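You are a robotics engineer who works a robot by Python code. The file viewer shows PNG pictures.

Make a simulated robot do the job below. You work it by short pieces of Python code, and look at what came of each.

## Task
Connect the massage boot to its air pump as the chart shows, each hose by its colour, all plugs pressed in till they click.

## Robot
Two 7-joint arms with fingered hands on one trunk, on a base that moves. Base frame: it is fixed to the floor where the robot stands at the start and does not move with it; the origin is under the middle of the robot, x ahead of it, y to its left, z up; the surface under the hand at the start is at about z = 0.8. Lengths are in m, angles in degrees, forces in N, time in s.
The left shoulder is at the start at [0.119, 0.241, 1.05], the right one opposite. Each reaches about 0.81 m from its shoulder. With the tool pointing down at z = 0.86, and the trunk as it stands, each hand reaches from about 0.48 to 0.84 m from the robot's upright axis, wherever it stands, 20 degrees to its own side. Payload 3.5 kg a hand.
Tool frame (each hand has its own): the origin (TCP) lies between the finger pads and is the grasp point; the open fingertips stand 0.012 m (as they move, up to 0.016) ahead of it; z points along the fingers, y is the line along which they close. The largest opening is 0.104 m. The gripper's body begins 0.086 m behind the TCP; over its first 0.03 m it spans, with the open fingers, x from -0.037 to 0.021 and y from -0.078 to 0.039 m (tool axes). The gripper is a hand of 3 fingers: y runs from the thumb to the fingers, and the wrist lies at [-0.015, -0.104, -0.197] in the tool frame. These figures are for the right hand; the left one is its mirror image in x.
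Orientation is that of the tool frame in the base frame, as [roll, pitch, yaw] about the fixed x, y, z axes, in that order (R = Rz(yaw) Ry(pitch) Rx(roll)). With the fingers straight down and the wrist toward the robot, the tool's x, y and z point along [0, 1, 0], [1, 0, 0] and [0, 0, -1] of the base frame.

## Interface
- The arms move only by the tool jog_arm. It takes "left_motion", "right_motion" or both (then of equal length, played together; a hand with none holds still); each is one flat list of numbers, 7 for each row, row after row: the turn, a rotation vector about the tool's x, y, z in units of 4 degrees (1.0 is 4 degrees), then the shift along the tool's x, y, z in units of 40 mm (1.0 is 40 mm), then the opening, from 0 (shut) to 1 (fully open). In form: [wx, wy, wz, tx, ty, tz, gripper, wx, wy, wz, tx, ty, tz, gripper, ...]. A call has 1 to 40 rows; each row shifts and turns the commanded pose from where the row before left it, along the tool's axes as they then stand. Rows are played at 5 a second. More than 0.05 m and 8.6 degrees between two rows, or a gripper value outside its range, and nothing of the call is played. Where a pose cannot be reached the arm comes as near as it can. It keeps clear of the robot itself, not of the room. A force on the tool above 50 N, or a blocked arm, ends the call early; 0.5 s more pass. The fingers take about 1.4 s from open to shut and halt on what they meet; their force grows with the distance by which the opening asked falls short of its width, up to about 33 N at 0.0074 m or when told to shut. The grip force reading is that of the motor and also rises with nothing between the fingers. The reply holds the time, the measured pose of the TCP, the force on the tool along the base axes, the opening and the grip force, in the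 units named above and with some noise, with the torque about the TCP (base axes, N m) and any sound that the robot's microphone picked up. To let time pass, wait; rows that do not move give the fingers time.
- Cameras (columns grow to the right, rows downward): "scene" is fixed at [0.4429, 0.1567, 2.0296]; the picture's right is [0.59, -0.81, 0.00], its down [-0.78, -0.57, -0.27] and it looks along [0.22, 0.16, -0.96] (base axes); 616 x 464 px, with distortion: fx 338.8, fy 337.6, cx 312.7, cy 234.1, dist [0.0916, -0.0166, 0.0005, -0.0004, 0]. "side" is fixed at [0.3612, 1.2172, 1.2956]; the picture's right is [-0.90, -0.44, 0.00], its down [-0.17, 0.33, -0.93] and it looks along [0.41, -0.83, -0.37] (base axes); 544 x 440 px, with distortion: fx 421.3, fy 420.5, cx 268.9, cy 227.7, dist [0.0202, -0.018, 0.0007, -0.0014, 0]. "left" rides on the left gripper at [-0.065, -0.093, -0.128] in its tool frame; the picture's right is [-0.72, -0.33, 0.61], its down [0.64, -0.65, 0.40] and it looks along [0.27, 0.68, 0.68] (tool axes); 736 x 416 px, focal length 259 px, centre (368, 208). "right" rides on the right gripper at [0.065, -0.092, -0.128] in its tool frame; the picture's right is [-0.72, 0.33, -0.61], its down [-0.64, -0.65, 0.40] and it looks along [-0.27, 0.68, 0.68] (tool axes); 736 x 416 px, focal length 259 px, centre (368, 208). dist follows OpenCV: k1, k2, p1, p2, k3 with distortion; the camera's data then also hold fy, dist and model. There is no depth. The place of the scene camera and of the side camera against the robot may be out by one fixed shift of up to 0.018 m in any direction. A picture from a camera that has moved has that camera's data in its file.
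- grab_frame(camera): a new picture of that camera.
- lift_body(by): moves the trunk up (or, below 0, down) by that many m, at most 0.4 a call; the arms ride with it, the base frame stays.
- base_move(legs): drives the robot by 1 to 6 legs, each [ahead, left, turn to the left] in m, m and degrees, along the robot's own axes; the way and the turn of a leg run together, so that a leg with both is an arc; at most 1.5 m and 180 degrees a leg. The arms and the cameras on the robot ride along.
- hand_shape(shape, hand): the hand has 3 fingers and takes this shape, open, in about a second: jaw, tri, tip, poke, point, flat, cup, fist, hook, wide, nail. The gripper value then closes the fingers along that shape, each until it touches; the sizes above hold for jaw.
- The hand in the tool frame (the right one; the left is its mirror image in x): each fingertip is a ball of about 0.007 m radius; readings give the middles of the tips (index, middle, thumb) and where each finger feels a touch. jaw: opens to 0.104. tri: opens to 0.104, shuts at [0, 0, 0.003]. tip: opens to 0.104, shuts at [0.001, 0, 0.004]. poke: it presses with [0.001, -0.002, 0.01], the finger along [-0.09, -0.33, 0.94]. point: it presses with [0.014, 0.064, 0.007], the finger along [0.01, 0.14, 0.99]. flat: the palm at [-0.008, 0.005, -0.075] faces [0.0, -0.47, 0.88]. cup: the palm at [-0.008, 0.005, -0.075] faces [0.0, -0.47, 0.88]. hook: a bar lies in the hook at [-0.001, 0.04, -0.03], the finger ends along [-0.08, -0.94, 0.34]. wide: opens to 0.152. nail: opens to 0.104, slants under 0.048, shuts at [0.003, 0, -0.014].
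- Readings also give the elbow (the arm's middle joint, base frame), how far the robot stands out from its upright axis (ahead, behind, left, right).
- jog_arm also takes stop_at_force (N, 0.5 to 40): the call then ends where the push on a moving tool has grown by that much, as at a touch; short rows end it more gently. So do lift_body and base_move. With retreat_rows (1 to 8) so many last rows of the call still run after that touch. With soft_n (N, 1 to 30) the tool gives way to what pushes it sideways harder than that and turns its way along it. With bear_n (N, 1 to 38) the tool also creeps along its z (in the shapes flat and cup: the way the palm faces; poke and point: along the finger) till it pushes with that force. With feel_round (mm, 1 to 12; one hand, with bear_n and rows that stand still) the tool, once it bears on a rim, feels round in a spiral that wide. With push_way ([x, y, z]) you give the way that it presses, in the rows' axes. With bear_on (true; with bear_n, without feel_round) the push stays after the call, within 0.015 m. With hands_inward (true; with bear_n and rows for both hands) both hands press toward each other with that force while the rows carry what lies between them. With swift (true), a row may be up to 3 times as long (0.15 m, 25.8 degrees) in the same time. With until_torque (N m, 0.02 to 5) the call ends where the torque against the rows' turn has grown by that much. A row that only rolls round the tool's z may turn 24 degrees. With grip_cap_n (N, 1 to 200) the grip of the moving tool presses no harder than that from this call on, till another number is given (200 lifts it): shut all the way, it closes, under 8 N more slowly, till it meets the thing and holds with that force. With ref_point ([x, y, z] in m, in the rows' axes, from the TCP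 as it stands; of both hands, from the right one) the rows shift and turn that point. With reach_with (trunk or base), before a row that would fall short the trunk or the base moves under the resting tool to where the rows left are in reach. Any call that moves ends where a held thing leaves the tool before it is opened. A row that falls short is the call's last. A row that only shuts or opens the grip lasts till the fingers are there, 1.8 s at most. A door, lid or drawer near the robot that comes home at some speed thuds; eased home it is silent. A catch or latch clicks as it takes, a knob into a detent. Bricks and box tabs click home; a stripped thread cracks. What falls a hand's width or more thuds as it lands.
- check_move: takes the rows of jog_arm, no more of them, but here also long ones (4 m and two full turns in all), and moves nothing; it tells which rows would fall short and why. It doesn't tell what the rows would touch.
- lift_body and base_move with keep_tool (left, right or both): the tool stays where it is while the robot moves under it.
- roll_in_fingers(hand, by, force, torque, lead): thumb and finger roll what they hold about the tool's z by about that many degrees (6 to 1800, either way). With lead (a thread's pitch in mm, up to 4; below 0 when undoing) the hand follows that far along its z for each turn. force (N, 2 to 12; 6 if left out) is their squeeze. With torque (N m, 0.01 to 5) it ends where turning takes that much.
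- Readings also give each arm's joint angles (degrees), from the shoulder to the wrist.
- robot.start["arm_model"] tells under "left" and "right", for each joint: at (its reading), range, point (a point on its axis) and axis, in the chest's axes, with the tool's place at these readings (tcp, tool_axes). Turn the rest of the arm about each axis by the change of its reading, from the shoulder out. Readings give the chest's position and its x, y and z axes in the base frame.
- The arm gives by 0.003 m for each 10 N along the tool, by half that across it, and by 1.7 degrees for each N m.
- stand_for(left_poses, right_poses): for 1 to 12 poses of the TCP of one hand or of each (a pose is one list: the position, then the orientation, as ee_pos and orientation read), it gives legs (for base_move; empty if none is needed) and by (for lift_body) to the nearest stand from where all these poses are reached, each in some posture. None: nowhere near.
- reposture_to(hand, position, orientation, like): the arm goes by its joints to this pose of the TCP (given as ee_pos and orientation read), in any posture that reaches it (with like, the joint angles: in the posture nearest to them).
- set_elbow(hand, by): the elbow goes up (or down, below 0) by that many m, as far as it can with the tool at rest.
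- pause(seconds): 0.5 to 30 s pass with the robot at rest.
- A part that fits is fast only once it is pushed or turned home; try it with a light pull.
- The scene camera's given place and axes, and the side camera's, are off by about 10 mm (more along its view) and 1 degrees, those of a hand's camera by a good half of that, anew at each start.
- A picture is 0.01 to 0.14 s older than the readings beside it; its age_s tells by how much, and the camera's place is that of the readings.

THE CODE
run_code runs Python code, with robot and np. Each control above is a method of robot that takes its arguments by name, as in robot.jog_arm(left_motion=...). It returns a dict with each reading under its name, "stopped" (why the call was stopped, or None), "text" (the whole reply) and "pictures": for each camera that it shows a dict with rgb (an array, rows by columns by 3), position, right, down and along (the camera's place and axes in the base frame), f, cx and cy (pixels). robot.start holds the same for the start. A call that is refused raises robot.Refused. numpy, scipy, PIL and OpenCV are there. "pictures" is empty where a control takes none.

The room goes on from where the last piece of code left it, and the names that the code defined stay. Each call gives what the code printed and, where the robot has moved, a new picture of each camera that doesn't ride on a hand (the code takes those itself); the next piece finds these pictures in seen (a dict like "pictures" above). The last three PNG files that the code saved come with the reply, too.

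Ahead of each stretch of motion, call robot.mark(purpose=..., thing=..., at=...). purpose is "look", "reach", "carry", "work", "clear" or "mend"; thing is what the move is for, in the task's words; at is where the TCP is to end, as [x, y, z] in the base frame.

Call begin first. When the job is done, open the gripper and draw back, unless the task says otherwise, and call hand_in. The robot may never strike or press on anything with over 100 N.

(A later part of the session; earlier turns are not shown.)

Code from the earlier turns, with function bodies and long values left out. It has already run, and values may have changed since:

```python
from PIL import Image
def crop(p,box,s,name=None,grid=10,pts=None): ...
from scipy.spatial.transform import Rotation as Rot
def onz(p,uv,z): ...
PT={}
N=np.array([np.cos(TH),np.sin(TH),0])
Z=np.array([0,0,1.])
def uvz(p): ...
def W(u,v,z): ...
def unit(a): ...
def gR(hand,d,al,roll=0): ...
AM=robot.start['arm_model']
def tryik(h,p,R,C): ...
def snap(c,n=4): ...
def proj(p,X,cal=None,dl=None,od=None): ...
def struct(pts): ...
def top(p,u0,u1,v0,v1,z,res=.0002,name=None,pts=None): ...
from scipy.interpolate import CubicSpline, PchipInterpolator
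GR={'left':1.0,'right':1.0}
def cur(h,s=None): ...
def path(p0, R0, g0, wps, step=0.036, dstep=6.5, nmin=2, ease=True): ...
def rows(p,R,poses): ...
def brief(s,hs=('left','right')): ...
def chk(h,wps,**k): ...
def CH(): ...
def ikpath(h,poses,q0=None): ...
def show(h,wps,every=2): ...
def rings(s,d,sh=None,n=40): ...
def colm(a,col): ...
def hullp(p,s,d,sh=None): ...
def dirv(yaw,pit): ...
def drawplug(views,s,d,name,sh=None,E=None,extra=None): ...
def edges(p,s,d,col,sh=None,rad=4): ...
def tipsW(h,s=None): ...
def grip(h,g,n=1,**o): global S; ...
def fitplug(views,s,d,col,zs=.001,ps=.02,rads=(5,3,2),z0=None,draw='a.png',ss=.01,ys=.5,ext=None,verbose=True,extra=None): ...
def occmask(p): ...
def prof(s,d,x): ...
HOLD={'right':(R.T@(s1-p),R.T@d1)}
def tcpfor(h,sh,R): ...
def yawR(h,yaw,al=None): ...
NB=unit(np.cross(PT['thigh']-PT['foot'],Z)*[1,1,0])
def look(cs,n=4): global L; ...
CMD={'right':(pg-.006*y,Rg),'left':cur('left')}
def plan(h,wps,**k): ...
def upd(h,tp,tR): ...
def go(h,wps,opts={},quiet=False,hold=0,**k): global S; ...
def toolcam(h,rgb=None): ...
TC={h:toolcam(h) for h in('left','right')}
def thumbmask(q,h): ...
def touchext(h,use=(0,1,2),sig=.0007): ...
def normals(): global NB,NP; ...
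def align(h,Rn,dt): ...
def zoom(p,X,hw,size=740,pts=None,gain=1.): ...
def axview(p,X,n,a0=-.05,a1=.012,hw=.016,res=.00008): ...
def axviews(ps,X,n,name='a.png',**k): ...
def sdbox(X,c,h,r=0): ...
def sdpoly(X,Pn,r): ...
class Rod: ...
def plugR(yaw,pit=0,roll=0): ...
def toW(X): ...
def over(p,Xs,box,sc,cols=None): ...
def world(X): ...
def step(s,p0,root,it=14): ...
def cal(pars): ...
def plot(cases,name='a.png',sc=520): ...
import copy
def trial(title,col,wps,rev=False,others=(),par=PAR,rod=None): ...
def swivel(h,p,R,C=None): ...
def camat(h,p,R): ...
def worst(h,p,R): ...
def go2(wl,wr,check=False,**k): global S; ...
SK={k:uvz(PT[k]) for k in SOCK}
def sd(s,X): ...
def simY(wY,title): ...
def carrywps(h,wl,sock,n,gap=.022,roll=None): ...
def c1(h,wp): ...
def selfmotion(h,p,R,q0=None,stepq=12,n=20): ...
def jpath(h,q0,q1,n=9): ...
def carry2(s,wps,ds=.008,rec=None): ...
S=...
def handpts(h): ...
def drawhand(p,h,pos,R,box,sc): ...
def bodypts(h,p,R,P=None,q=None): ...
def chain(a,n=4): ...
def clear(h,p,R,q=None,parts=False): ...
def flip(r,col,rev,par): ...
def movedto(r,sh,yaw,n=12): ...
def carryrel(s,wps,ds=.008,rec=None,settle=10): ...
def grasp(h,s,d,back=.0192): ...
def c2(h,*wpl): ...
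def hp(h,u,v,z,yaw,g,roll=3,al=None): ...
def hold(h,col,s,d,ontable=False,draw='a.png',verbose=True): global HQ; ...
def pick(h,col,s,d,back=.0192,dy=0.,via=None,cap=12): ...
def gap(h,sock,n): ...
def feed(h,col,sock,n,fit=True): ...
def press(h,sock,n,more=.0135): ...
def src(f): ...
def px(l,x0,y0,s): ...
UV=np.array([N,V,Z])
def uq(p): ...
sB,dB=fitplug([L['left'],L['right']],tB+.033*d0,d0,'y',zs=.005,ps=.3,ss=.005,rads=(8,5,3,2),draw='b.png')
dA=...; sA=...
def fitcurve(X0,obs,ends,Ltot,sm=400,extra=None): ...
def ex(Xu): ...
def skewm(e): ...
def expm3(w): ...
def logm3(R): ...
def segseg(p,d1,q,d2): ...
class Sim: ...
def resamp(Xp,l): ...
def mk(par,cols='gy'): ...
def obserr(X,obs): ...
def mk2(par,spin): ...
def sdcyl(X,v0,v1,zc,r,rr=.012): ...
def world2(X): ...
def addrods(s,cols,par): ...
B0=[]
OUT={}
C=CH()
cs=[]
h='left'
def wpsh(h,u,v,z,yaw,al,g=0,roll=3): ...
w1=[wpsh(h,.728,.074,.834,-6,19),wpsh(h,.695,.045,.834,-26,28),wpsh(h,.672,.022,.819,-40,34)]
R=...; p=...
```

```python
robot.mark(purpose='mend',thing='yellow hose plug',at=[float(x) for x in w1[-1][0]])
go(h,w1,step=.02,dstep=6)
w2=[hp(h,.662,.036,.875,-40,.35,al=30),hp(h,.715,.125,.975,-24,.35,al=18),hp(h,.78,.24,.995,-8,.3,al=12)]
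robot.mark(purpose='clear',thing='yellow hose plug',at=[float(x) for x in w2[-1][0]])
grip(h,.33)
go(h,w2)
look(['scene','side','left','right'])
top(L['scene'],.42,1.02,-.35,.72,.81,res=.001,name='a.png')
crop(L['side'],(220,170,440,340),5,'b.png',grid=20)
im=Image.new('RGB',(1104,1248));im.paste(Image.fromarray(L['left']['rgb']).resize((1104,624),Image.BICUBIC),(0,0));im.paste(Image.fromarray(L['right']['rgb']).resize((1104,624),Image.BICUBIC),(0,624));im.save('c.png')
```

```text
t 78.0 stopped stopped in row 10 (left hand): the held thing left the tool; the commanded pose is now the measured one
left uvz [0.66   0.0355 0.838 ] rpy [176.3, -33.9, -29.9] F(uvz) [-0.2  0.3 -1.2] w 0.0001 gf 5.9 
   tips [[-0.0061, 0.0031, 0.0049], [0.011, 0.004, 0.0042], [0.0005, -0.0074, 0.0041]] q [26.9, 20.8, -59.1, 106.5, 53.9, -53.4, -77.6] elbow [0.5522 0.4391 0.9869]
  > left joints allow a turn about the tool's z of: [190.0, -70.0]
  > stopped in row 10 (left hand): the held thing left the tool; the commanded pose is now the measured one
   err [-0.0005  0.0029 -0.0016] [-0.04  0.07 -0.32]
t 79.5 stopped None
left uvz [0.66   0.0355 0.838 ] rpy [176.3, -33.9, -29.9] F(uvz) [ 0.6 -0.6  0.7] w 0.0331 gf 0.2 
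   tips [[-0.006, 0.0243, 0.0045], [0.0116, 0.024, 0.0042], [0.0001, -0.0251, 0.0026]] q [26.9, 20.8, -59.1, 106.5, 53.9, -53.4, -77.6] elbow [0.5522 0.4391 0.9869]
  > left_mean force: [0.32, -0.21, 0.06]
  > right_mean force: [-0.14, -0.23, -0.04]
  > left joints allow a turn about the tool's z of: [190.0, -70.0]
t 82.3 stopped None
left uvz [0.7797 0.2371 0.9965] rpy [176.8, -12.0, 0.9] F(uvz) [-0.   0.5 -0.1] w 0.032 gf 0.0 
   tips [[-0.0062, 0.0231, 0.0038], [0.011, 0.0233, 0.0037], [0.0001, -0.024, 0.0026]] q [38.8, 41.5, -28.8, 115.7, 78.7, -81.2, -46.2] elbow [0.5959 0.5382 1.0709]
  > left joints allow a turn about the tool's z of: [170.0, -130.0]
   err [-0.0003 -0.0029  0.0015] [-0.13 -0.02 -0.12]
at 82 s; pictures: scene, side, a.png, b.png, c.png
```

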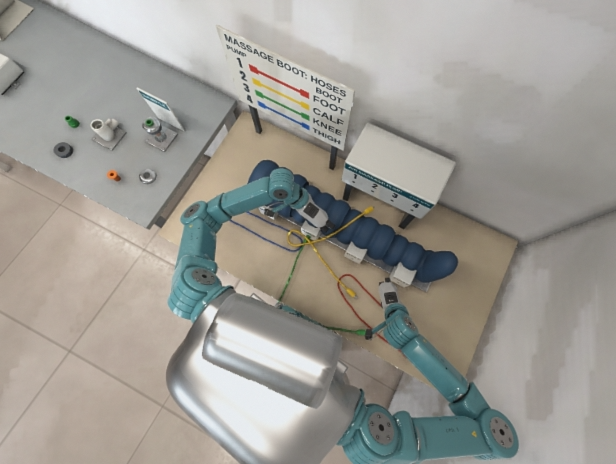

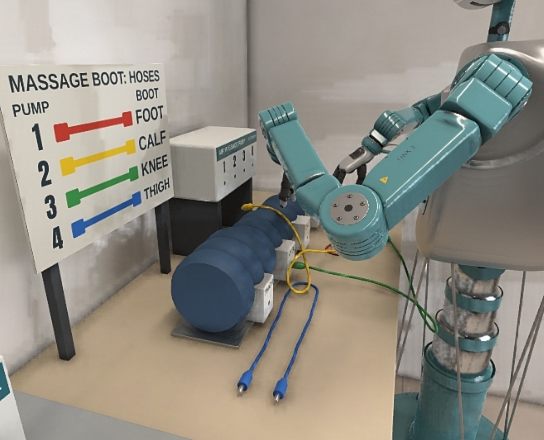

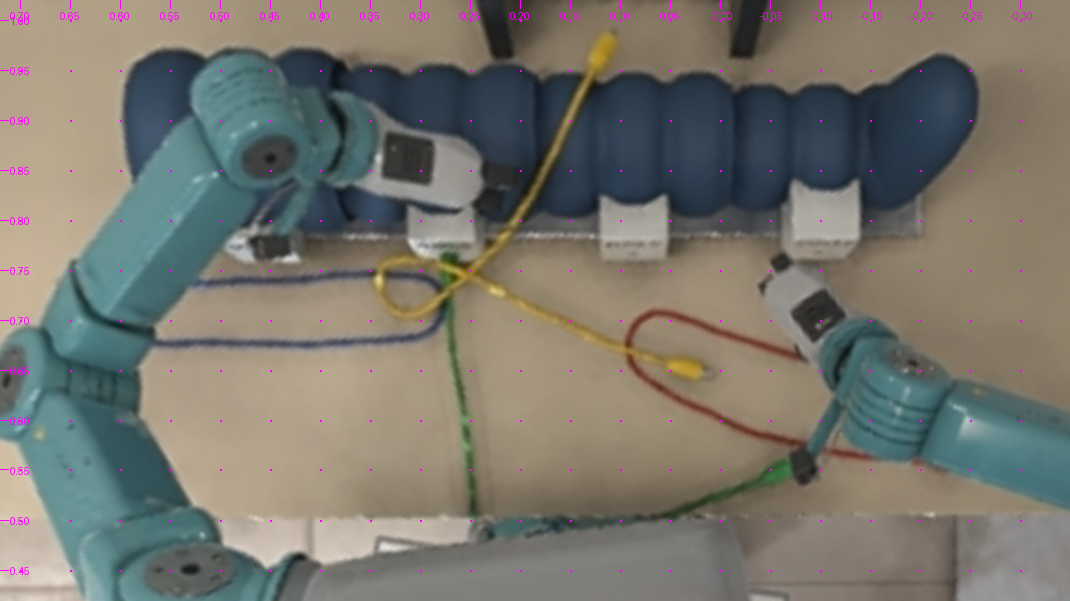

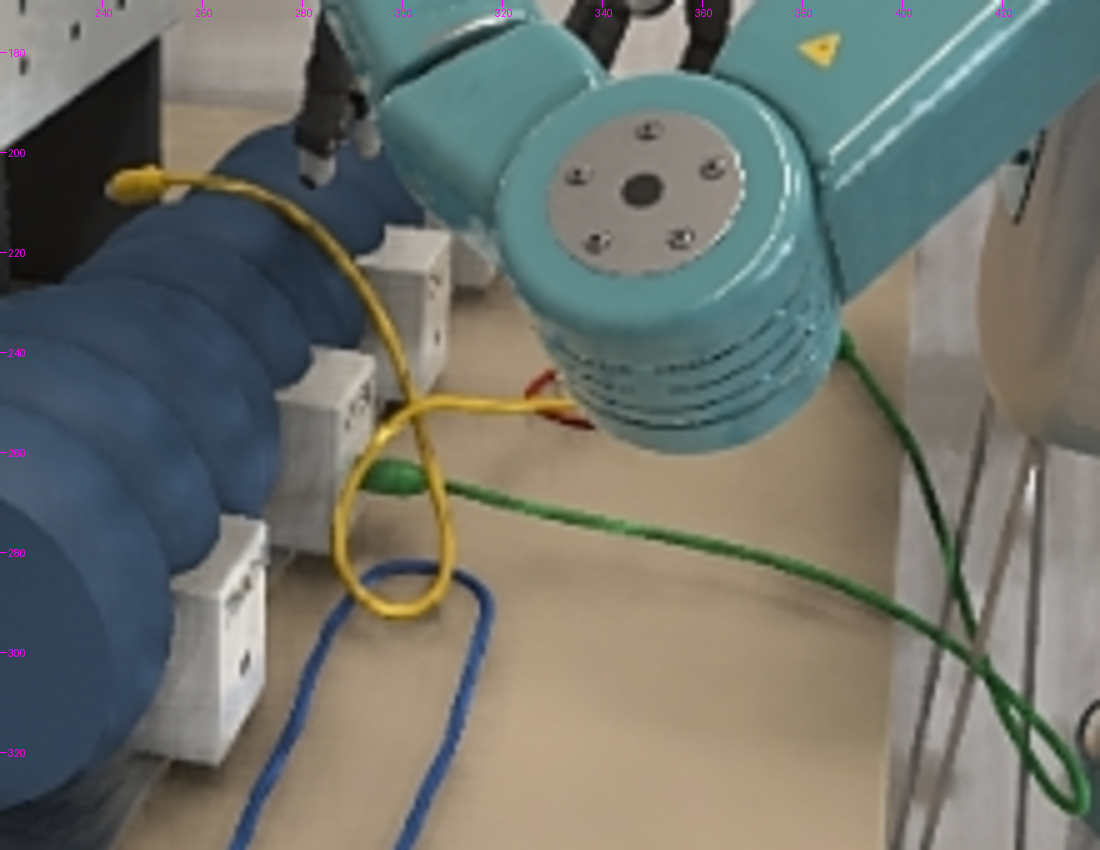

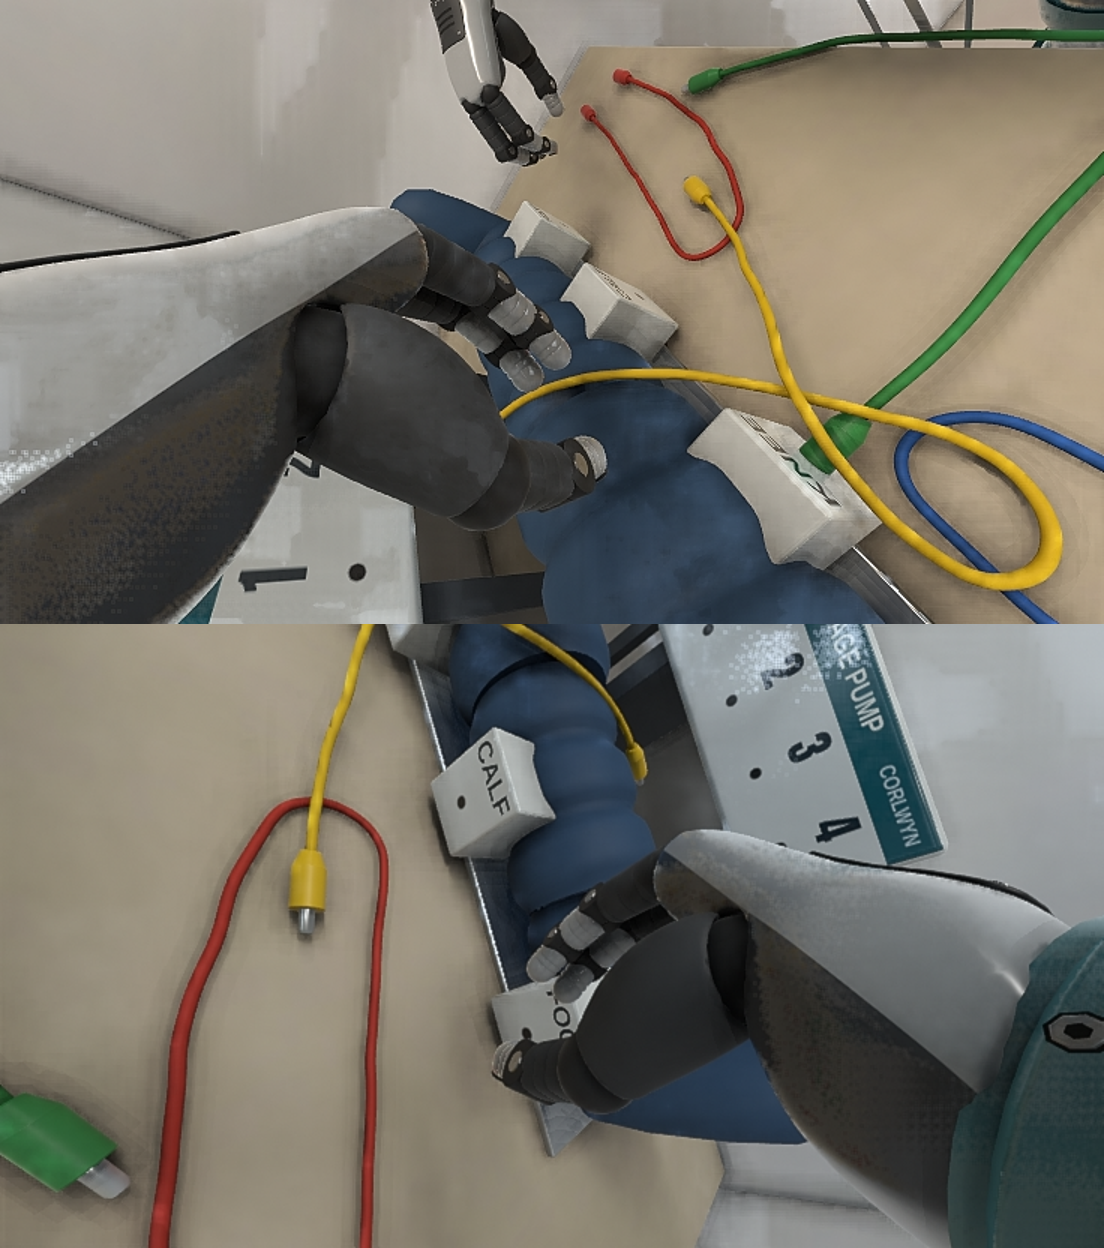

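```python
sB,dB=fitplug([L['right'],L['left'],L['scene']],W(.65,.018,.809),dirv(np.radians(-103),0),'y',zs=.0005,ps=.05,ss=.005,z0=.809,rads=(6,4,2),draw='a.png')
sA,dA=fitplug([L['right'],L['side'],L['scene']],sA,dA,'y',zs=.005,ps=.3,ss=.005,rads=(4,3,2),draw=None)
leftP=np.array([(712,205),(735,235),(760,295),(780,360),(800,402),(830,450),(880,510),(930,555),(985,580),(1030,576),(1052,540),(1040,500),(1000,460),(940,428),(870,410),(790,392),(700,377),(630,375),(560,385),(510,410)])/1.5-.5
sideP=px([(165,181),(220,183),(280,205),(330,245),(370,295),(400,360),(422,430),(440,500),(447,550),(435,595),(400,611),(360,598),(340,550),(347,490),(380,440),(420,405),(470,404),(540,407)],220,170,5)
scP=proj(L['scene'],np.array([W(1.02-y/1000,.72-x/1000,.81) for x,y in[(594,70),(570,120),(545,175),(515,225),(480,265),(445,295),(410,316),(385,303),(378,280),(390,262),(420,260),(460,270),(500,291),(560,322),(620,348),(668,362)]]))
rightP=np.array([(312,848),(315,810),(325,760),(345,700),(366,630),(630,742),(605,700),(565,662),(515,628)])/1.5-[.5,416.5]
OY=[(L['side'],sideP),(L['left'],leftP),(L['right'],rightP),(L['scene'],scP)]
g=np.array([uq(sA-.033*dA),(.85,.15,.94),(.79,.195,.915),(.745,.24,.875),(.715,.28,.85),(.70,.31,.835),(.72,.34,.83),(.745,.315,.85),(.745,.26,.868),(.715,.2,.855),(.68,.12,.825),uq(sB-.033*dB)])
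t=np.r_[0,np.cumsum(np.linalg.norm(np.diff(g,axis=0),axis=1))];print(t[-1]);X0=CubicSpline(t,g)(np.linspace(0,t[-1],27))
for Lt in(.70,.72):
    XY=fitcurve(X0,OY,[(0,g[0],.002),(-1,g[-1],.002)],Lt);print(obserr(XY,OY))
print(XY.round(3))
crop(L['left'],(300,80,736,416),2.6,'b.png',grid=0,pts=proj(L['left'],XY@UV))
```

```text
shoulder [0.6493 0.0218 0.8093] yaw -104.0 pitch -5.2 sd [0.0003 0.0003 0.0004] [0.9 1.8] n [70, 36, 17] rms 0.60
shoulder [0.9352 0.1107 0.9172] yaw -23.8 pitch -21.4 sd [0.0008 0.0009 0.0006] [3.4 1.8] n [24, 19, 16] rms 0.31
0.6776913324726087
cost 136.68168695738305
[0.4, 0.8, 0.5, 0.4]
cost 130.41187663140906
[0.4, 1.0, 0.4, 0.4]
[[0.906 0.123 0.929]
 [0.881 0.134 0.935]
 [0.856 0.145 0.936]
 [0.831 0.157 0.934]
 [0.808 0.17  0.927]
 [0.787 0.185 0.917]
 [0.768 0.201 0.904]
 [0.753 0.218 0.888]
 [0.74  0.235 0.871]
 [0.728 0.251 0.852]
 [0.716 0.268 0.833]
 [0.707 0.288 0.816]
 [0.706 0.314 0.806]
 [0.721 0.336 0.811]
 [0.741 0.34  0.829]
 [0.75  0.326 0.85 ]
 [0.749 0.303 0.865]
 [0.743 0.277 0.873]
 [0.734 0.25  0.873]
 [0.723 0.226 0.867]
 [0.712 0.202 0.858]
 [0.701 0.179 0.848]
 [0.691 0.155 0.838]
 [0.681 0.13  0.829]
 [0.672 0.106 0.822]
 [0.664 0.08  0.816]
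 [0.657 0.053 0.813]]
at 82 s; pictures: a.png, b.png
```

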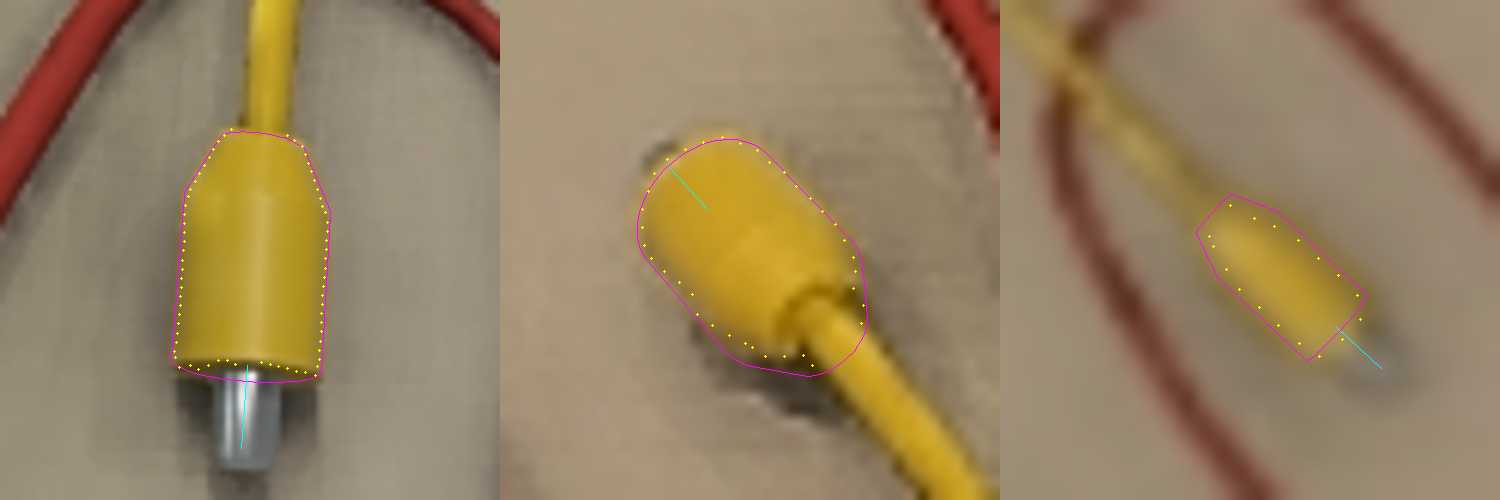

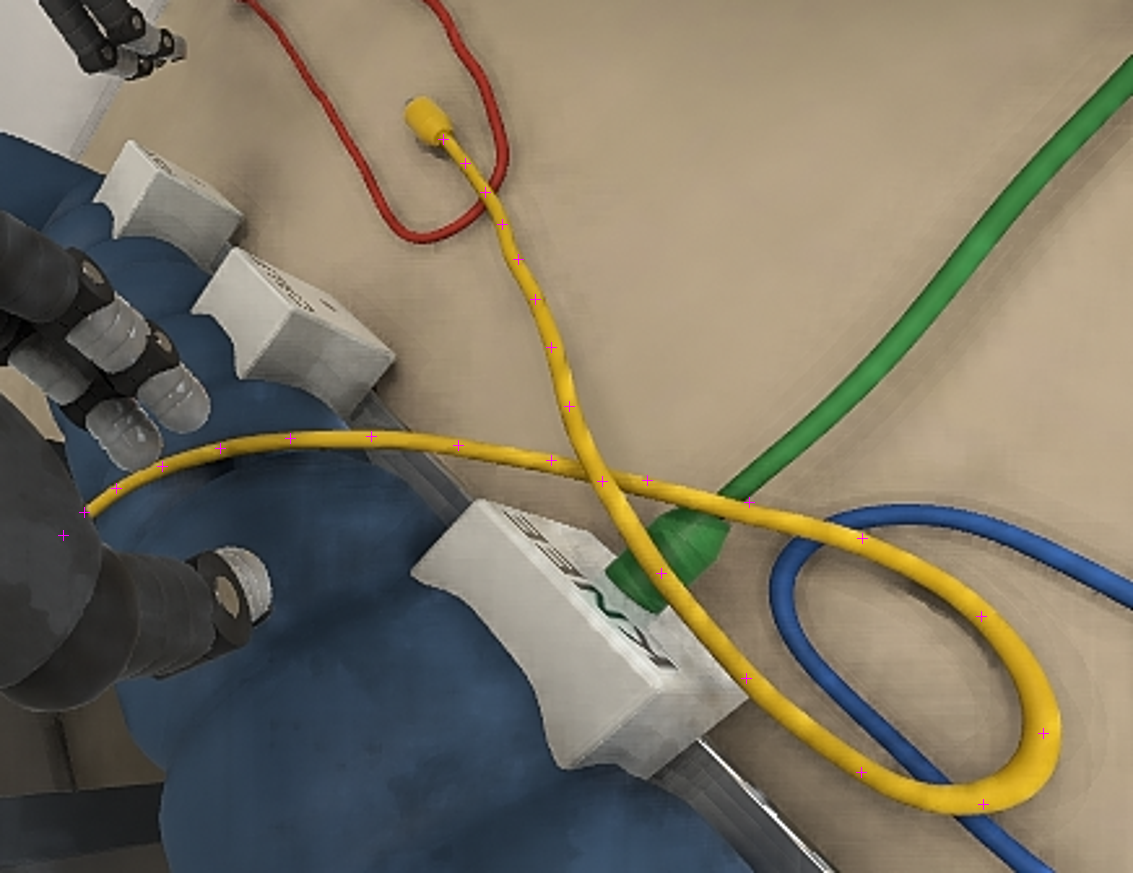

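```python
XY=fitcurve(X0,OY,[(0,g[0],.002),(-1,g[-1],.002)],.70,extra=ex)
def reshape(s,c,Xn,pin=None):
    r=s.cols.index(c);s.setshape(c,resamp(Xn,s.l[r]));X,E=s.geo();tg=X+E/2
    for k in(30,30,10,10,3,3,1,1,.3): s.step(pull=(tg,k))
    return s.settle(40)
B1=[]
for i in range(3):
    s=copy.deepcopy(OUT['in',i]);reshape(s,'y',np.vstack([uq(sA),XY,uq(sB)]));print(obserr(s.X('y'),OY),s.desc('y','A'),s.desc('y','B'));B1.append(s)
def summ(s):
    l=s.log;return 'Mend(spin,pitch,yaw) %s Fend %s  max|Mpitch| %.1f max|Myaw| %.1f'%(l[-1,3:6].round(1),l[-1,6:].round(2),np.abs(l[:,4]).max(),np.abs(l[:,5]).max())
cs=[]
for nm,wp in[('low',[(.655,.025,.835,-95,0),(.69,.06,.85,-45,0),(.735,.087,.843,0,0),(.7587,.087,.843,0,0)]),
             ('sweep',[(.64,.02,.85,-100,0),(.60,.06,.90,-70,0),(.63,.087,.87,-15,0),(.735,.087,.843,0,0),(.7587,.087,.843,0,0)]),
             ('high',[(.65,.02,.88,-100,0),(.65,.02,1.0,-60,0),(.68,.05,.95,-10,0),(.735,.087,.843,0,0),(.7587,.087,.843,0,0)])]:
    for i,b in enumerate(B1):
        s=copy.deepcopy(b);s.grab('y','B');s.move('yB',wp);s.grips['yB']['sock']=True;s.settle(10);print(nm,i,summ(s),s.desc('y','A'));OUT[nm,i]=s
        cs.append((nm+str(i),[('y',b.X('y'),1)]+s.case()[1]))
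plot(cs,'a.png')
```

```text
cost 139.3928732702142
[3.2, 13.7, 5.9, 2.0] yA [0.929 0.1   0.923] yaw -28 pitch -16 yB [0.642 0.017 0.808] yaw -115 pitch -5
[3.5, 13.8, 8.2, 2.1] yA [0.929 0.1   0.923] yaw -28 pitch -15 yB [0.642 0.018 0.808] yaw -117 pitch -10
[3.7, 13.3, 10.1, 2.3] yA [0.927 0.096 0.927] yaw -30 pitch -12 yB [0.642 0.017 0.808] yaw -118 pitch -14
low 0 Mend(spin,pitch,yaw) [ 1.1 -1.4 -1. ] Fend [-3.84 -0.12 -0.24]  max|Mpitch| 1.5 max|Myaw| 1.4 yA [0.918 0.094 0.928] yaw -32 pitch -8
low 1 Mend(spin,pitch,yaw) [ 1.7 -1.6 -3.1] Fend [-3.82 -0.04 -0.28]  max|Mpitch| 1.7 max|Myaw| 3.8 yA [0.919 0.089 0.925] yaw -33 pitch -9
low 2 Mend(spin,pitch,yaw) [ 2.4 -1.9 -3.5] Fend [-3.78 -0.17 -0.32]  max|Mpitch| 2.0 max|Myaw| 4.6 yA [0.913 0.082 0.93 ] yaw -36 pitch -6
sweep 0 Mend(spin,pitch,yaw) [ 1.2 -1.3 -1.1] Fend [-3.86 -0.07 -0.23]  max|Mpitch| 2.2 max|Myaw| 2.8 yA [0.919 0.096 0.929] yaw -30 pitch -7
sweep 1 Mend(spin,pitch,yaw) [ 1.8 -1.5 -1.3] Fend [-3.82 -0.17 -0.29]  max|Mpitch| 2.7 max|Myaw| 3.6 yA [0.919 0.096 0.928] yaw -31 pitch -7
sweep 2 Mend(spin,pitch,yaw) [ 2.5 -1.9 -2.7] Fend [-3.78 -0.23 -0.32]  max|Mpitch| 3.9 max|Myaw| 6.2 yA [0.913 0.085 0.931] yaw -35 pitch -5
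high 0 Mend(spin,pitch,yaw) [ 1.1 -1.5  0.2] Fend [-3.83 -0.21 -0.29]  max|Mpitch| 4.5 max|Myaw| 4.3 yA [0.918 0.099 0.932] yaw -30 pitch -4
high 1 Mend(spin,pitch,yaw) [ 1.8 -1.5 -0.2] Fend [-3.82 -0.25 -0.29]  max|Mpitch| 4.6 max|Myaw| 4.2 yA [0.921 0.097 0.928] yaw -30 pitch -6
high 2 Mend(spin,pitch,yaw) [ 2.6 -1.6 -1.1] Fend [-3.78 -0.32 -0.31]  max|Mpitch| 5.4 max|Myaw| 4.2 yA [0.915 0.089 0.933] yaw -33 pitch -3
at 82 s; pictures: a.png
```

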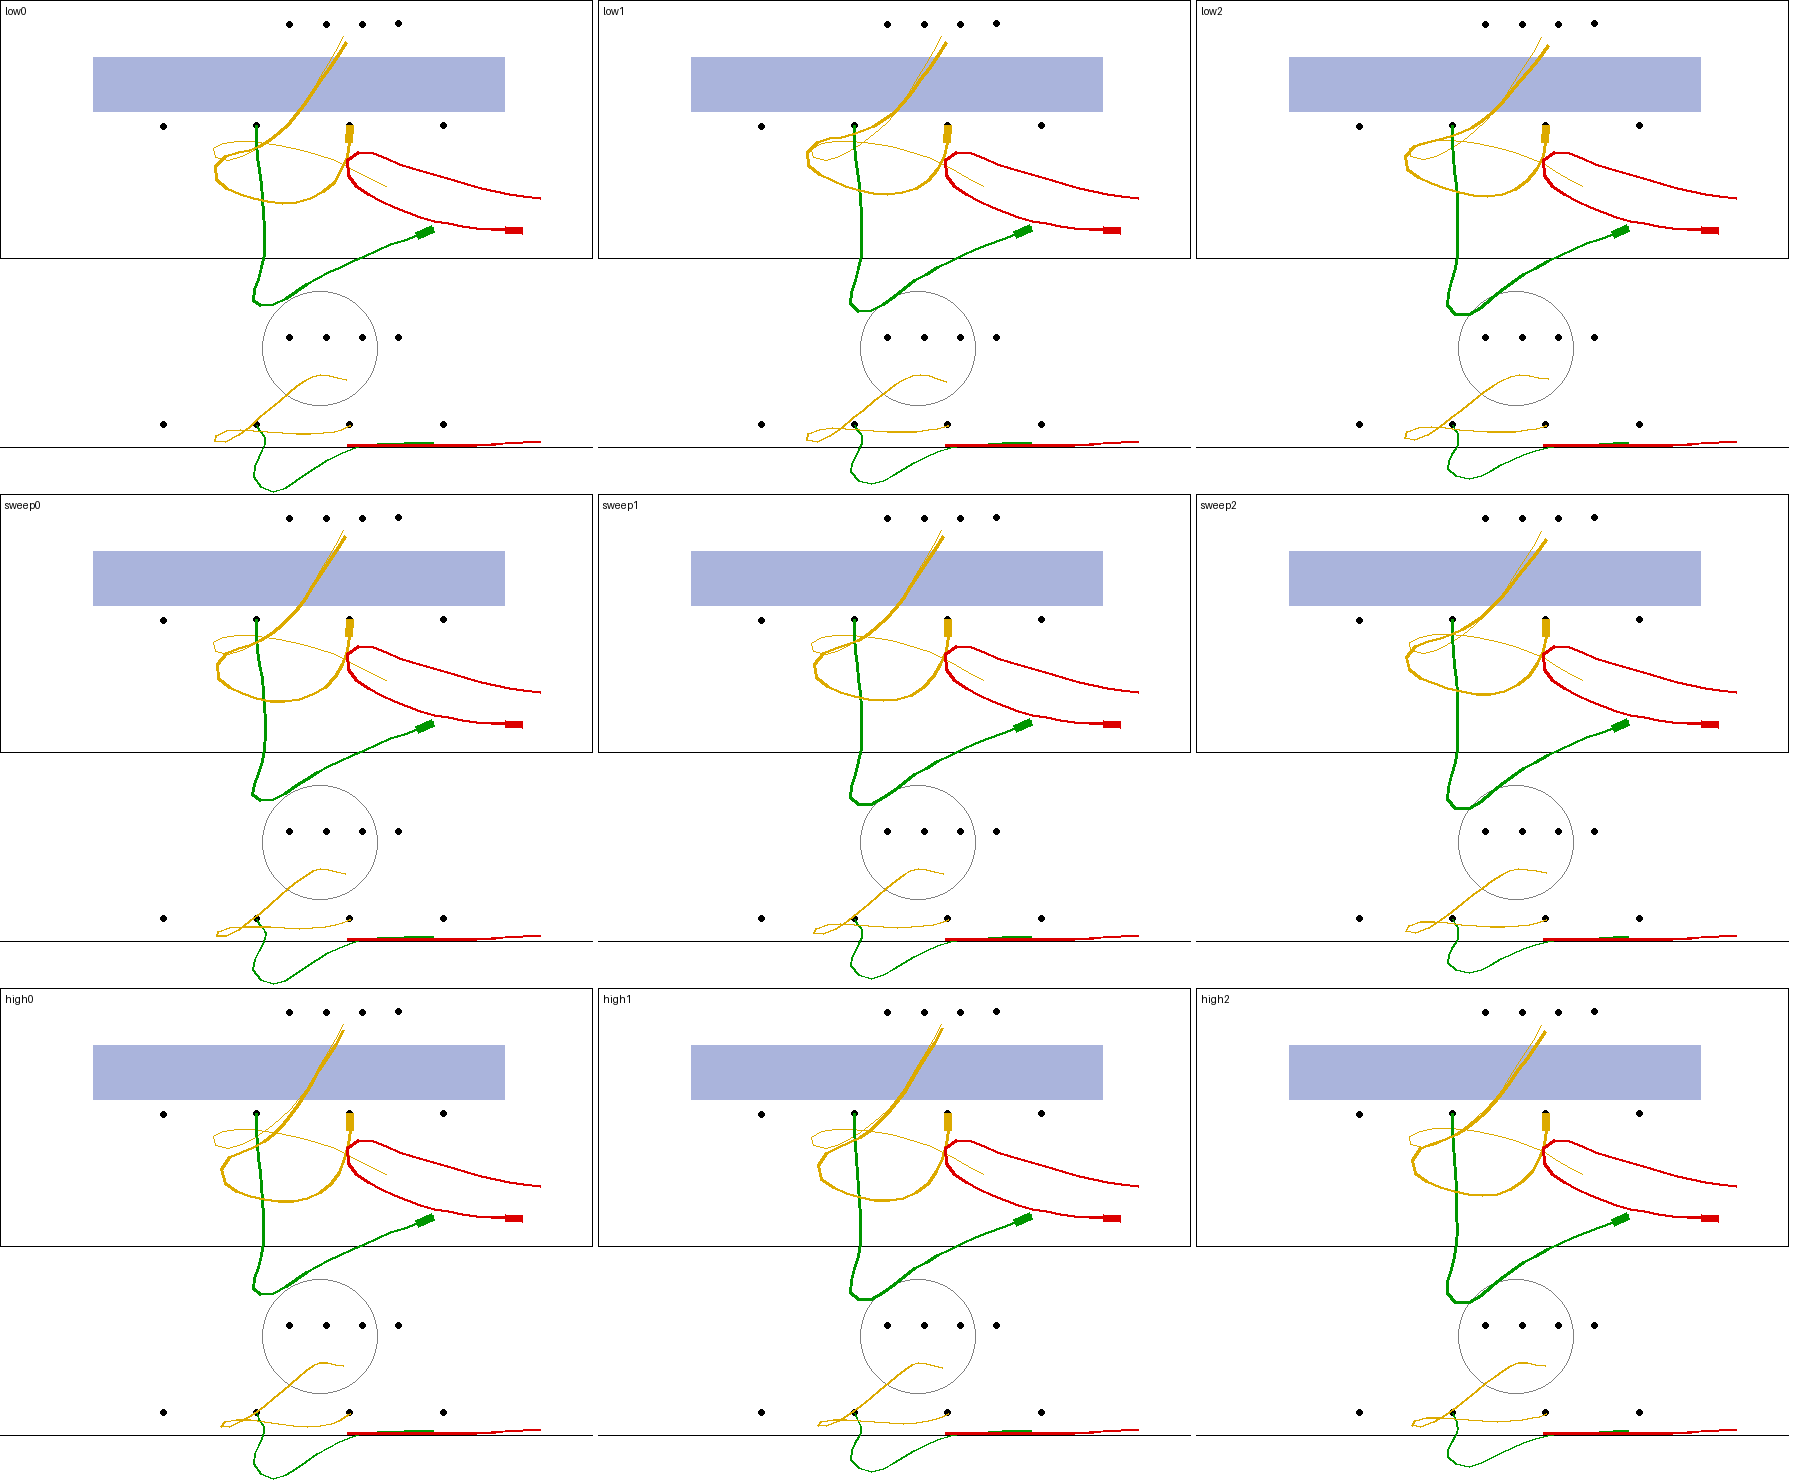

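```python
def frame(h):
    q=robot.grab_frame(camera=h)['pictures'][h];q['name']=h;return q
def own(h,q):
    x0=280;sub=dict(rgb=q['rgb'][190:330,x0:460]);occmask(sub);occ=np.zeros(q['rgb'].shape[:2],bool);occ[190:330,x0:460]=sub['occ']
    occ[:int(proj(TC[h],np.array(S[h+'_fingertips'][2]))[0,1]-20)]=False
    q2=camat(h,*cur(h));q2.update(rgb=q['rgb'],occ=occ);return q2
def alpha(h,R=None):
    R=cur(h)[1] if R is None else R;x=R[:,0]*(1 if h=='left' else -1);return np.degrees(np.arcsin(x[2]))
def grasp2(h,s,d,back=.021,al=2,roll=2,zt=.8075):
    d=unit(d*[1,1,0]);R=gR(h,d,al,roll if h=='right' else -roll);p=s-back*d;m=np.array([-1,1,1]) if h=='left' else 1
    T=np.array([[.0063,.018,.0039],[-.0113,.018,.0037],[0,-.019,.0028]])*m;p[2]=zt-(T@R.T)[:,2].min();return p,R
def depth(h):
    # how far each touch lies behind the middle of its tip, and the tool-z of the plug's axis at each finger
    s,d=HOLD[h];out=[]
    for t,c in zip(S[h+'_fingertips'],S.get(h+'_touch') or [None]*3):
        t=np.array(t);a=s+d*((t-s)@d);out.append((round(1000*float((s-t)@d)),round(1000*float(t[2]-a[2]),1),None if c is None else round(1000*(t[2]-c[2]),1)))
    return out
def hold2(h,col,s,d,extra=[],zs=.002,ss=.002,ps=.15,ys=.1,draw='a.png',rads=(6,4,2)):
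    global HQ
    HQ=own(h,frame(h));p,R=cur(h);ex_=[frame(c) for c in extra]
    sg,dg=fitplug([HQ]+ex_,s,d,col,zs=zs,ss=ss,ps=ps,ys=ys,rads=rads,ext=touchext(h),draw=draw)
    HOLD[h]=(R.T@(sg-p),R.T@dg);print('hold',HOLD[h],'rel alpha %.1f'%np.degrees(np.arcsin(HOLD[h][1][2])),'(behind shoulder, depth, touch depth) mm',depth(h),'w',S[h+'_grip_width']);return sg,dg
def pick2(h,col,s,d,cap=10,**k):
    pg,Rg=grasp2(h,s,d,**k)
    go(h,[(pg+.010*Z,Rg,GR[h]),(pg,Rg,GR[h])],step=.012)
    grip(h,0.,grip_cap_n=cap);print('tips z',[round(float(t[2]),4) for t in tipsW(h)])
def carry3(h,wl,sock,n,gap=.022,roll=2):
    sg_=1 if h=='right' else -1;a=np.degrees(np.arcsin(HOLD[h][1][2]));out=[]
    for w in wl:
        u,v,z,yaw=w[:4];pit=w[4] if len(w)>4 else 0;R=gR(h,dirv(np.radians(yaw),0),a+pit,sg_*(w[5] if len(w)>5 else roll));out.append((tcpfor(h,W(u,v,z),R),R,0))
    Ri=align(h,gR(h,n,a,sg_*roll),n);out.append((tcpfor(h,PT[sock]-gap*n,Ri),Ri,0));return out
def feed2(h,col,sock,n,extra=[],draw=None):
    p,R=cur(h);s0,d0=p+R@HOLD[h][0],R@HOLD[h][1];sg,dg=hold2(h,col,s0,d0,extra,draw=draw)
    ang=np.degrees(np.arccos(min(1,dg@d0)));tip=sg+.015*dg;e=PT[sock]-tip;ga=(PT[sock]-sg)@n;e=e-n*(e@n);print('gap %.4f'%ga,'corr',uvz(e),'turned %.1f'%ang)
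    tc=S.get(h+'_touch') or [None]*3
    if np.linalg.norm(e)>.009 or ang>14 or S[h+'_grip_width']<.0095 or any(t is None for t in tc): print('NOT FED');return False
    c0,Rc=CMD[h];Rn=Rot.from_rotvec(.7*np.cross(dg,n)).as_matrix();c1_=tip+e+Rn@(c0-tip)
    go(h,[(c1_+max(0,ga-.017)*n,Rn@Rc,0),(c1_+(ga-.006)*n,Rn@Rc,0)],step=.004,opts=dict(stop_at_force=8),ease=False)
    print('gap now %.4f'%gap(h,sock,n));return gap(h,sock,n)<.0105
def press2(h,sock,n,al=10,cap=20):
    c0,Rc=CMD[h];t=max(0,al-alpha(h,Rc));Rt=Rot.from_rotvec(np.radians(t)*np.cross(n,Z)).as_matrix();pv=c0+.012*n;c=pv+Rt@(c0-pv);g0=gap(h,sock,n);print('tilt %.1f'%t)
    go(h,[(c+(g0-.002)*n,Rt@Rc,0),(c+(g0+.0065)*n,Rt@Rc,0)],step=.004,dstep=3,opts=dict(stop_at_force=24,grip_cap_n=cap),ease=False,hold=1)
    for k in range(3):
        print('gap now %.4f'%gap(h,sock,n))
        if 'heard' in S['text']: return True
        if S['stopped'] or abs(np.array(S[h+'_contact_force'])@n)>20 or k==2: return False
        c0,Rc=CMD[h];go(h,[(c0+.003*n,Rc,0)],step=.004,opts=dict(stop_at_force=24),ease=False,hold=1)
h='right';pg,Rg=grasp2(h,sB,dB);print(uvz(pg));wh=[(pg+.04*Z,Rg,.28)]
HOLD[h]=(Rg.T@(sB-pg),Rg.T@dB);print(HOLD[h])
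wB=[(.645,.022,.832,-98,-4),(.655,.058,.858,-48),(.70,.086,.848,-6)]
c2(h,wh,[(pg,Rg,0)],carry3(h,wB,'calf',NB))
ps=path(*CMD[h],.3,wh)+path(pg,Rg,0,carry3(h,wB,'calf',NB))
for o,pp in list(zip(ikpath(h,ps),ps))[::3]+[(ikpath(h,ps)[-1],ps[-1])]: print(uvz(pp[0]),o[0].round(),round(o[2]),uvz(o[3][3]))
print(worst(h,*ps[-1][:2]))
for k in('foot','p1','p2','p3','p4'):
    p,R,_=hp(h,SK[k][0]-.021,SK[k][1],SK[k][2],0,0,al=10);print(k,worst(h,p,R),uvz(tryik(h,p,R,CH())[2][3]))
```

```text
[0.6544 0.0421 0.811 ]
(array([-0.0209, -0.0001,  0.0024]), array([-0.9922, -0.0032,  0.125 ]))
21 every row is in reach
[ 0.6779 -0.0612  0.9301] [ 57.  56. -80. 139.  27. -69.  42.] 5 [ 0.4683 -0.3556  1.1362]
[ 0.6695 -0.0243  0.9019] [ 49.  44. -81. 136.  12. -85.  60.] 8 [ 0.4871 -0.312   1.0825]
[0.6604 0.016  0.871 ] [ 38.  30. -79. 130.  -1. -99.  73.] 14 [ 0.4837 -0.2488  1.0236]
[0.6544 0.0421 0.851 ] [  0.   5. -47. 123. -32. -91.  45.] 21 [ 0.3403 -0.1049  0.9493]
[0.6452 0.0443 0.84  ] [ -5.   6. -44. 125. -27. -82.  32.] 19 [ 0.3152 -0.1108  0.9512]
[0.6411 0.0558 0.8524] [ -1.  12. -45. 129. -14. -80.  18.] 15 [ 0.3282 -0.1422  0.9525]
[0.6406 0.0701 0.8574] [  7.  19. -49. 129.   1. -77.   9.] 15 [ 0.3638 -0.1818  0.9602]
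[0.6448 0.0793 0.8567] [ 19.  26. -55. 126.  20. -70.   0.] 18 [ 0.4136 -0.2262  0.9833]
[0.6618 0.0853 0.8519] [ 32.  30. -62. 117.  41. -62. -16.] 27 [ 0.4657 -0.2496  1.0144]
[0.7055 0.0874 0.8442] [ 44.  27. -67. 101.  64. -58. -41.] 43 [ 0.5171 -0.2407  1.0415]
[0.7157 0.0868 0.8429] [ 46.  26. -67.  98.  67. -58. -45.] 46 [ 0.5245 -0.2367  1.0449]
(np.float64(46.19272504576067), np.float64(-0.25635341541967355))
foot (np.float64(51.27155459202436), np.float64(-0.3426570226451391)) [ 0.5019 -0.3423  1.1478]
p1 (np.float64(-19.302329282981145), np.float64(-0.021874994936641634)) [0.6329 0.0006 1.2283]
p2 (np.float64(13.675250180467861), np.float64(-0.07227635944467711)) [ 0.6475 -0.0694  1.212 ]
p3 (np.float64(27.260149283309044), np.float64(-0.1391165682642956)) [ 0.6484 -0.1391  1.2233]
p4 (np.float64(34.99463078518695), np.float64(-0.17928998236718874)) [ 0.6406 -0.1792  1.2231]
at 82 s; pictures: scene, side
```

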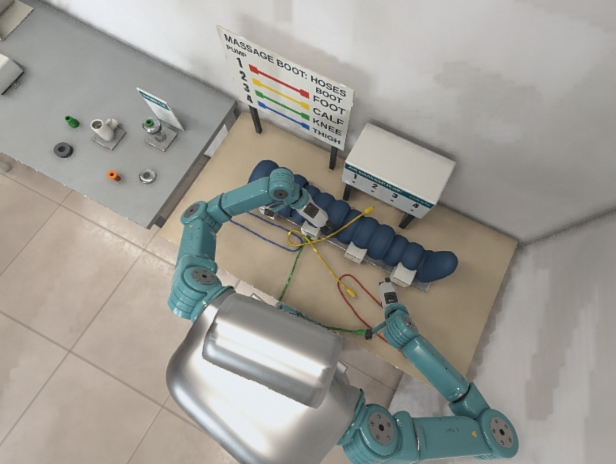

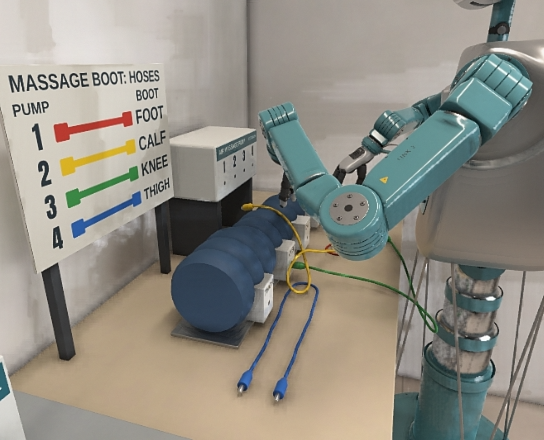

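```python
robot.mark(purpose='reach',thing='yellow hose plug',at=[float(x) for x in pg])
go(h,wh)
q=own(h,snap(h,3))
sB,dB=fitplug([q,L['left']],sB,dB,'y',zs=.0005,ps=.06,ss=.004,z0=.809,rads=(6,4,2),draw='b.png')
pg2,_=grasp2(h,sB,dB);print('shift',uvz(pg2-pg))
if np.linalg.norm(pg2-pg)<.005:
    pick2(h,'y',sB,dB)
    sg,dg=hold2(h,'y',sB,dB,zs=.001,ps=.08)
crop(HQ,(300,200,460,340),6,'c.png',grid=0)
```

```text
t 84.8 stopped None
right uvz [0.6546 0.0431 0.8495] rpy [178.1, 2.0, 84.3] F(uvz) [-0.6  0.4  0. ] w 0.0296 gf 0.0 
   tips [[0.0063, 0.022, 0.0039], [-0.0115, 0.0217, 0.0045], [-0.0002, -0.0224, 0.0029]] q [36.7, 22.0, -82.6, 122.9, -5.2, -105.3, 85.5] elbow [ 0.4886 -0.2119  1.0087]
  > right joints allow a turn about the tool's z of: [30.0, -290.0]
   err [ 0.0002  0.001  -0.0015] [ 0.01  0.1  -0.01]
shoulder [0.6493 0.0215 0.8092] yaw -103.9 pitch -9.4 sd [0.0004 0.0005 0.0004] [1.4 1.7] n [43, 35] rms 0.44
shift [-0.0001 -0.0003  0.    ]
t 86.5 stopped None
right uvz [0.6539 0.0432 0.8156] rpy [178.4, 1.9, 84.5] F(uvz) [-1.2 -0.5 11.9] w 0.0298 gf 0.1 
   tips [[0.0063, 0.022, 0.0039], [-0.0115, 0.0217, 0.0045], [-0.0013, -0.0226, 0.0028]] q [35.1, 22.6, -84.5, 117.5, -7.0, -99.2, 87.7] elbow [ 0.4824 -0.2113  1.0041]
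  > right joints allow a turn about the tool's z of: [40.0, -100.0]
   err [-0.0004  0.0013  0.0046] [0.14 0.39 0.06]
t 88.0 stopped None
right uvz [0.6543 0.0432 0.8157] rpy [178.5, 1.9, 84.4] F(uvz) [-1.5 -0.4 10.9] w 0.0084 gf 9.9 
   tips [[0.0064, 0.0045, 0.0041], [-0.0107, 0.0067, 0.0035], [-0.0013, -0.0226, 0.0028]] q [35.1, 22.6, -84.4, 117.5, -6.9, -99.2, 87.7] elbow [ 0.4824 -0.2113  1.0041]
  > left_mean force: [0.14, -0.21, 0.01]
  > right_mean force: [-1.43, -0.3, 11.61]
  > right_touch: [[0.0043, -0.0012, 0.0046], [-0.0115, 0.0006, 0.0053], [-0.0011, -0.016, 0.0035]]
  > right joints allow a turn about the tool's z of: [40.0, -100.0]
tips z [0.8115, 0.8127, 0.8124]
shoulder [0.6421 0.0224 0.8077] yaw -101.3 pitch -4.8 sd [0.0008 0.0005 0.0008] [2.1 2.4] n [29] rms 0.44
hold (array([-0.0229, -0.007 ,  0.0085]), array([-0.9921,  0.0437,  0.1175])) rel alpha 6.7 (behind shoulder, depth, touch depth) mm [(29, -1.0, np.float64(-0.5)), (12, -3.6, np.float64(-1.8)), (23, -3.1, np.float64(-0.7))] w 0.0084
at 88 s; pictures: scene, side, b.png, a.png, c.png
```

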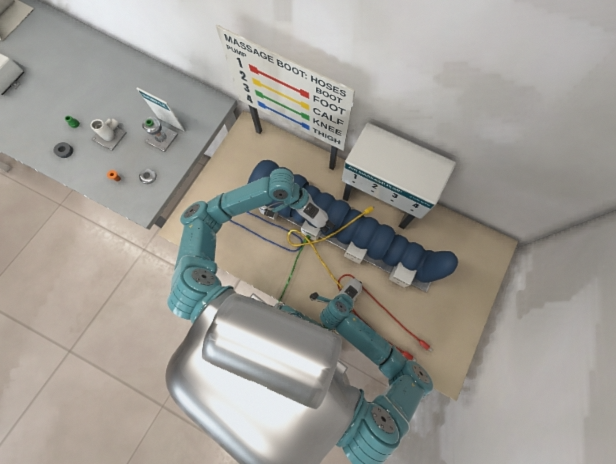

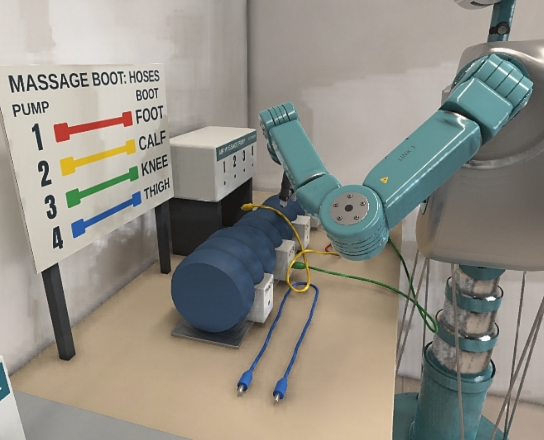

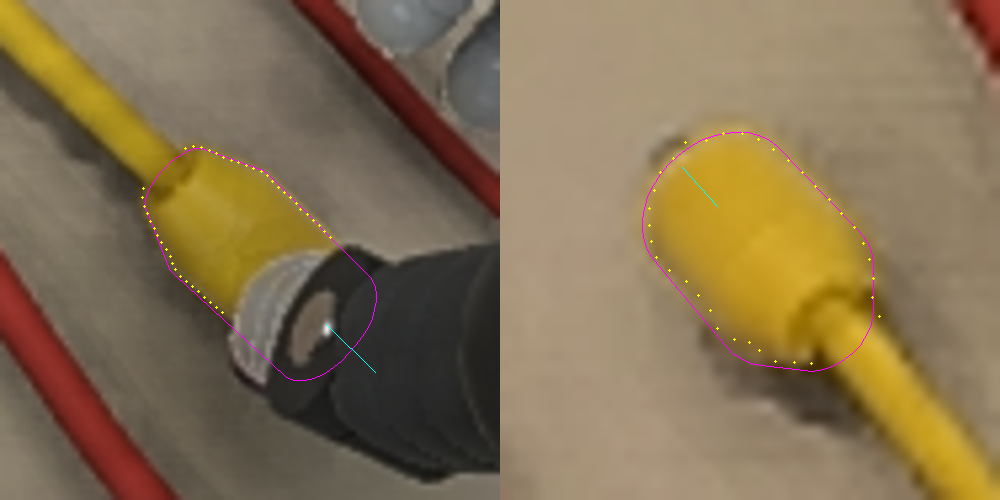

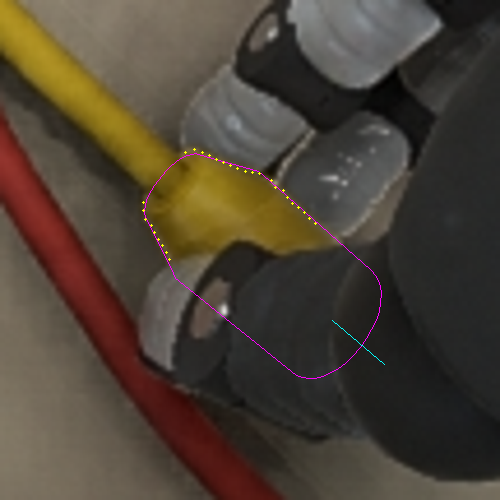

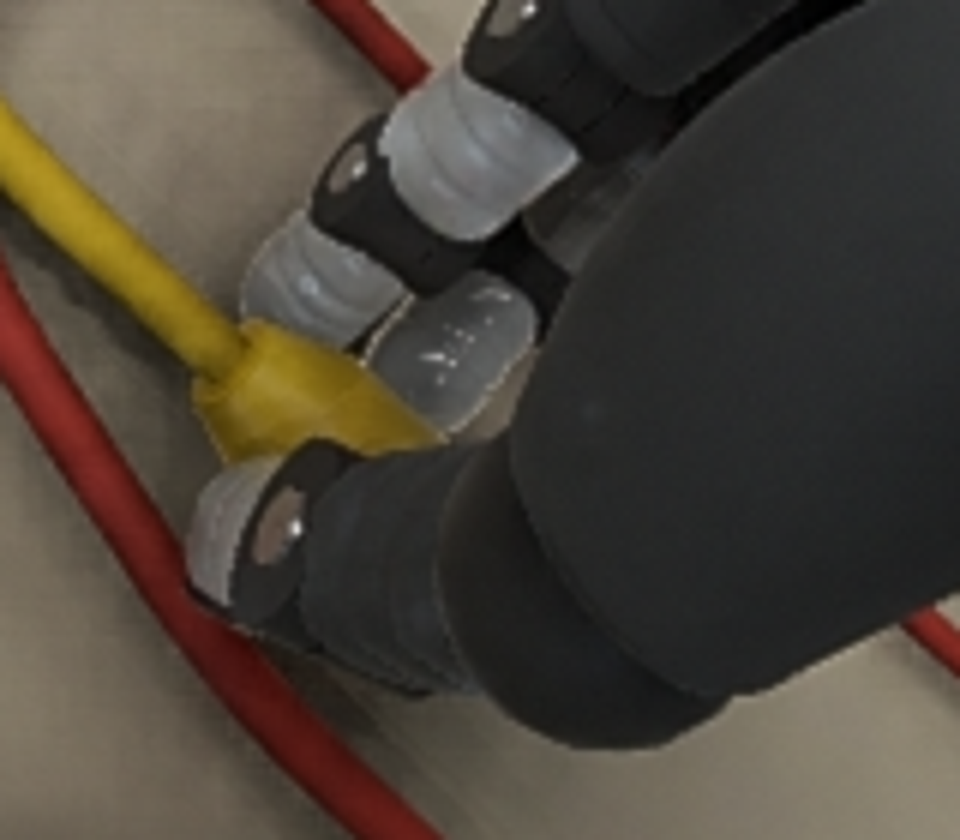

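```python
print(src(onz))
HQ2=own(h,snap(h,3));p,R=cur(h)
im=HQ2['rgb'];m=colm(im,'r')>.7
for y in range(215,345,12):
    xs=np.nonzero(m[y,250:470])[0]+250
    if len(xs):
        for grp in np.split(xs,np.nonzero(np.diff(xs)>1)[0]+1):
            if len(grp)>4:
                X=onz(HQ2,np.array([grp.mean(),y]),.8035);print(y,len(grp),uvz(X),'tool',np.round(R.T@(X-p),4))
print([uvz(t) for t in tipsW(h)])
top(HQ2,.59,.72,-.02,.11,.8035,res=.00015,name='a.png',pts=tipsW(h)*[1,1,0]+[0,0,.8035])
```

```text
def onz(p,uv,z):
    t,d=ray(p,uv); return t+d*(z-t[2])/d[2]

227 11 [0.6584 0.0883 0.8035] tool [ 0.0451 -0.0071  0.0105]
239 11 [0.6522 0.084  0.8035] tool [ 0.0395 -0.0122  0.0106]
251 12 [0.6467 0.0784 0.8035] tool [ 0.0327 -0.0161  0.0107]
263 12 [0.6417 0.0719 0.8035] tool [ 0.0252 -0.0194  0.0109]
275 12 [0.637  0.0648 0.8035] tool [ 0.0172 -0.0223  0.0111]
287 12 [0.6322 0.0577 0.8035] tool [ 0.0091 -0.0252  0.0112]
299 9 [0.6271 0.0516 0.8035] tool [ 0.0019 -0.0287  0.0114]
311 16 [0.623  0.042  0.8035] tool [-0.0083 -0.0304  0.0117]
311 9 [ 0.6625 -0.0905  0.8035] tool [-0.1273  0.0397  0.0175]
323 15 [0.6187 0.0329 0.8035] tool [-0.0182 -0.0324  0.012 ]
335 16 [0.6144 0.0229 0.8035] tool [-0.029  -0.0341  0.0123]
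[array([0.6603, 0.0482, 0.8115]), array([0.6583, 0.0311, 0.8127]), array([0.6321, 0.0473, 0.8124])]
at 88 s; pictures: a.png
```

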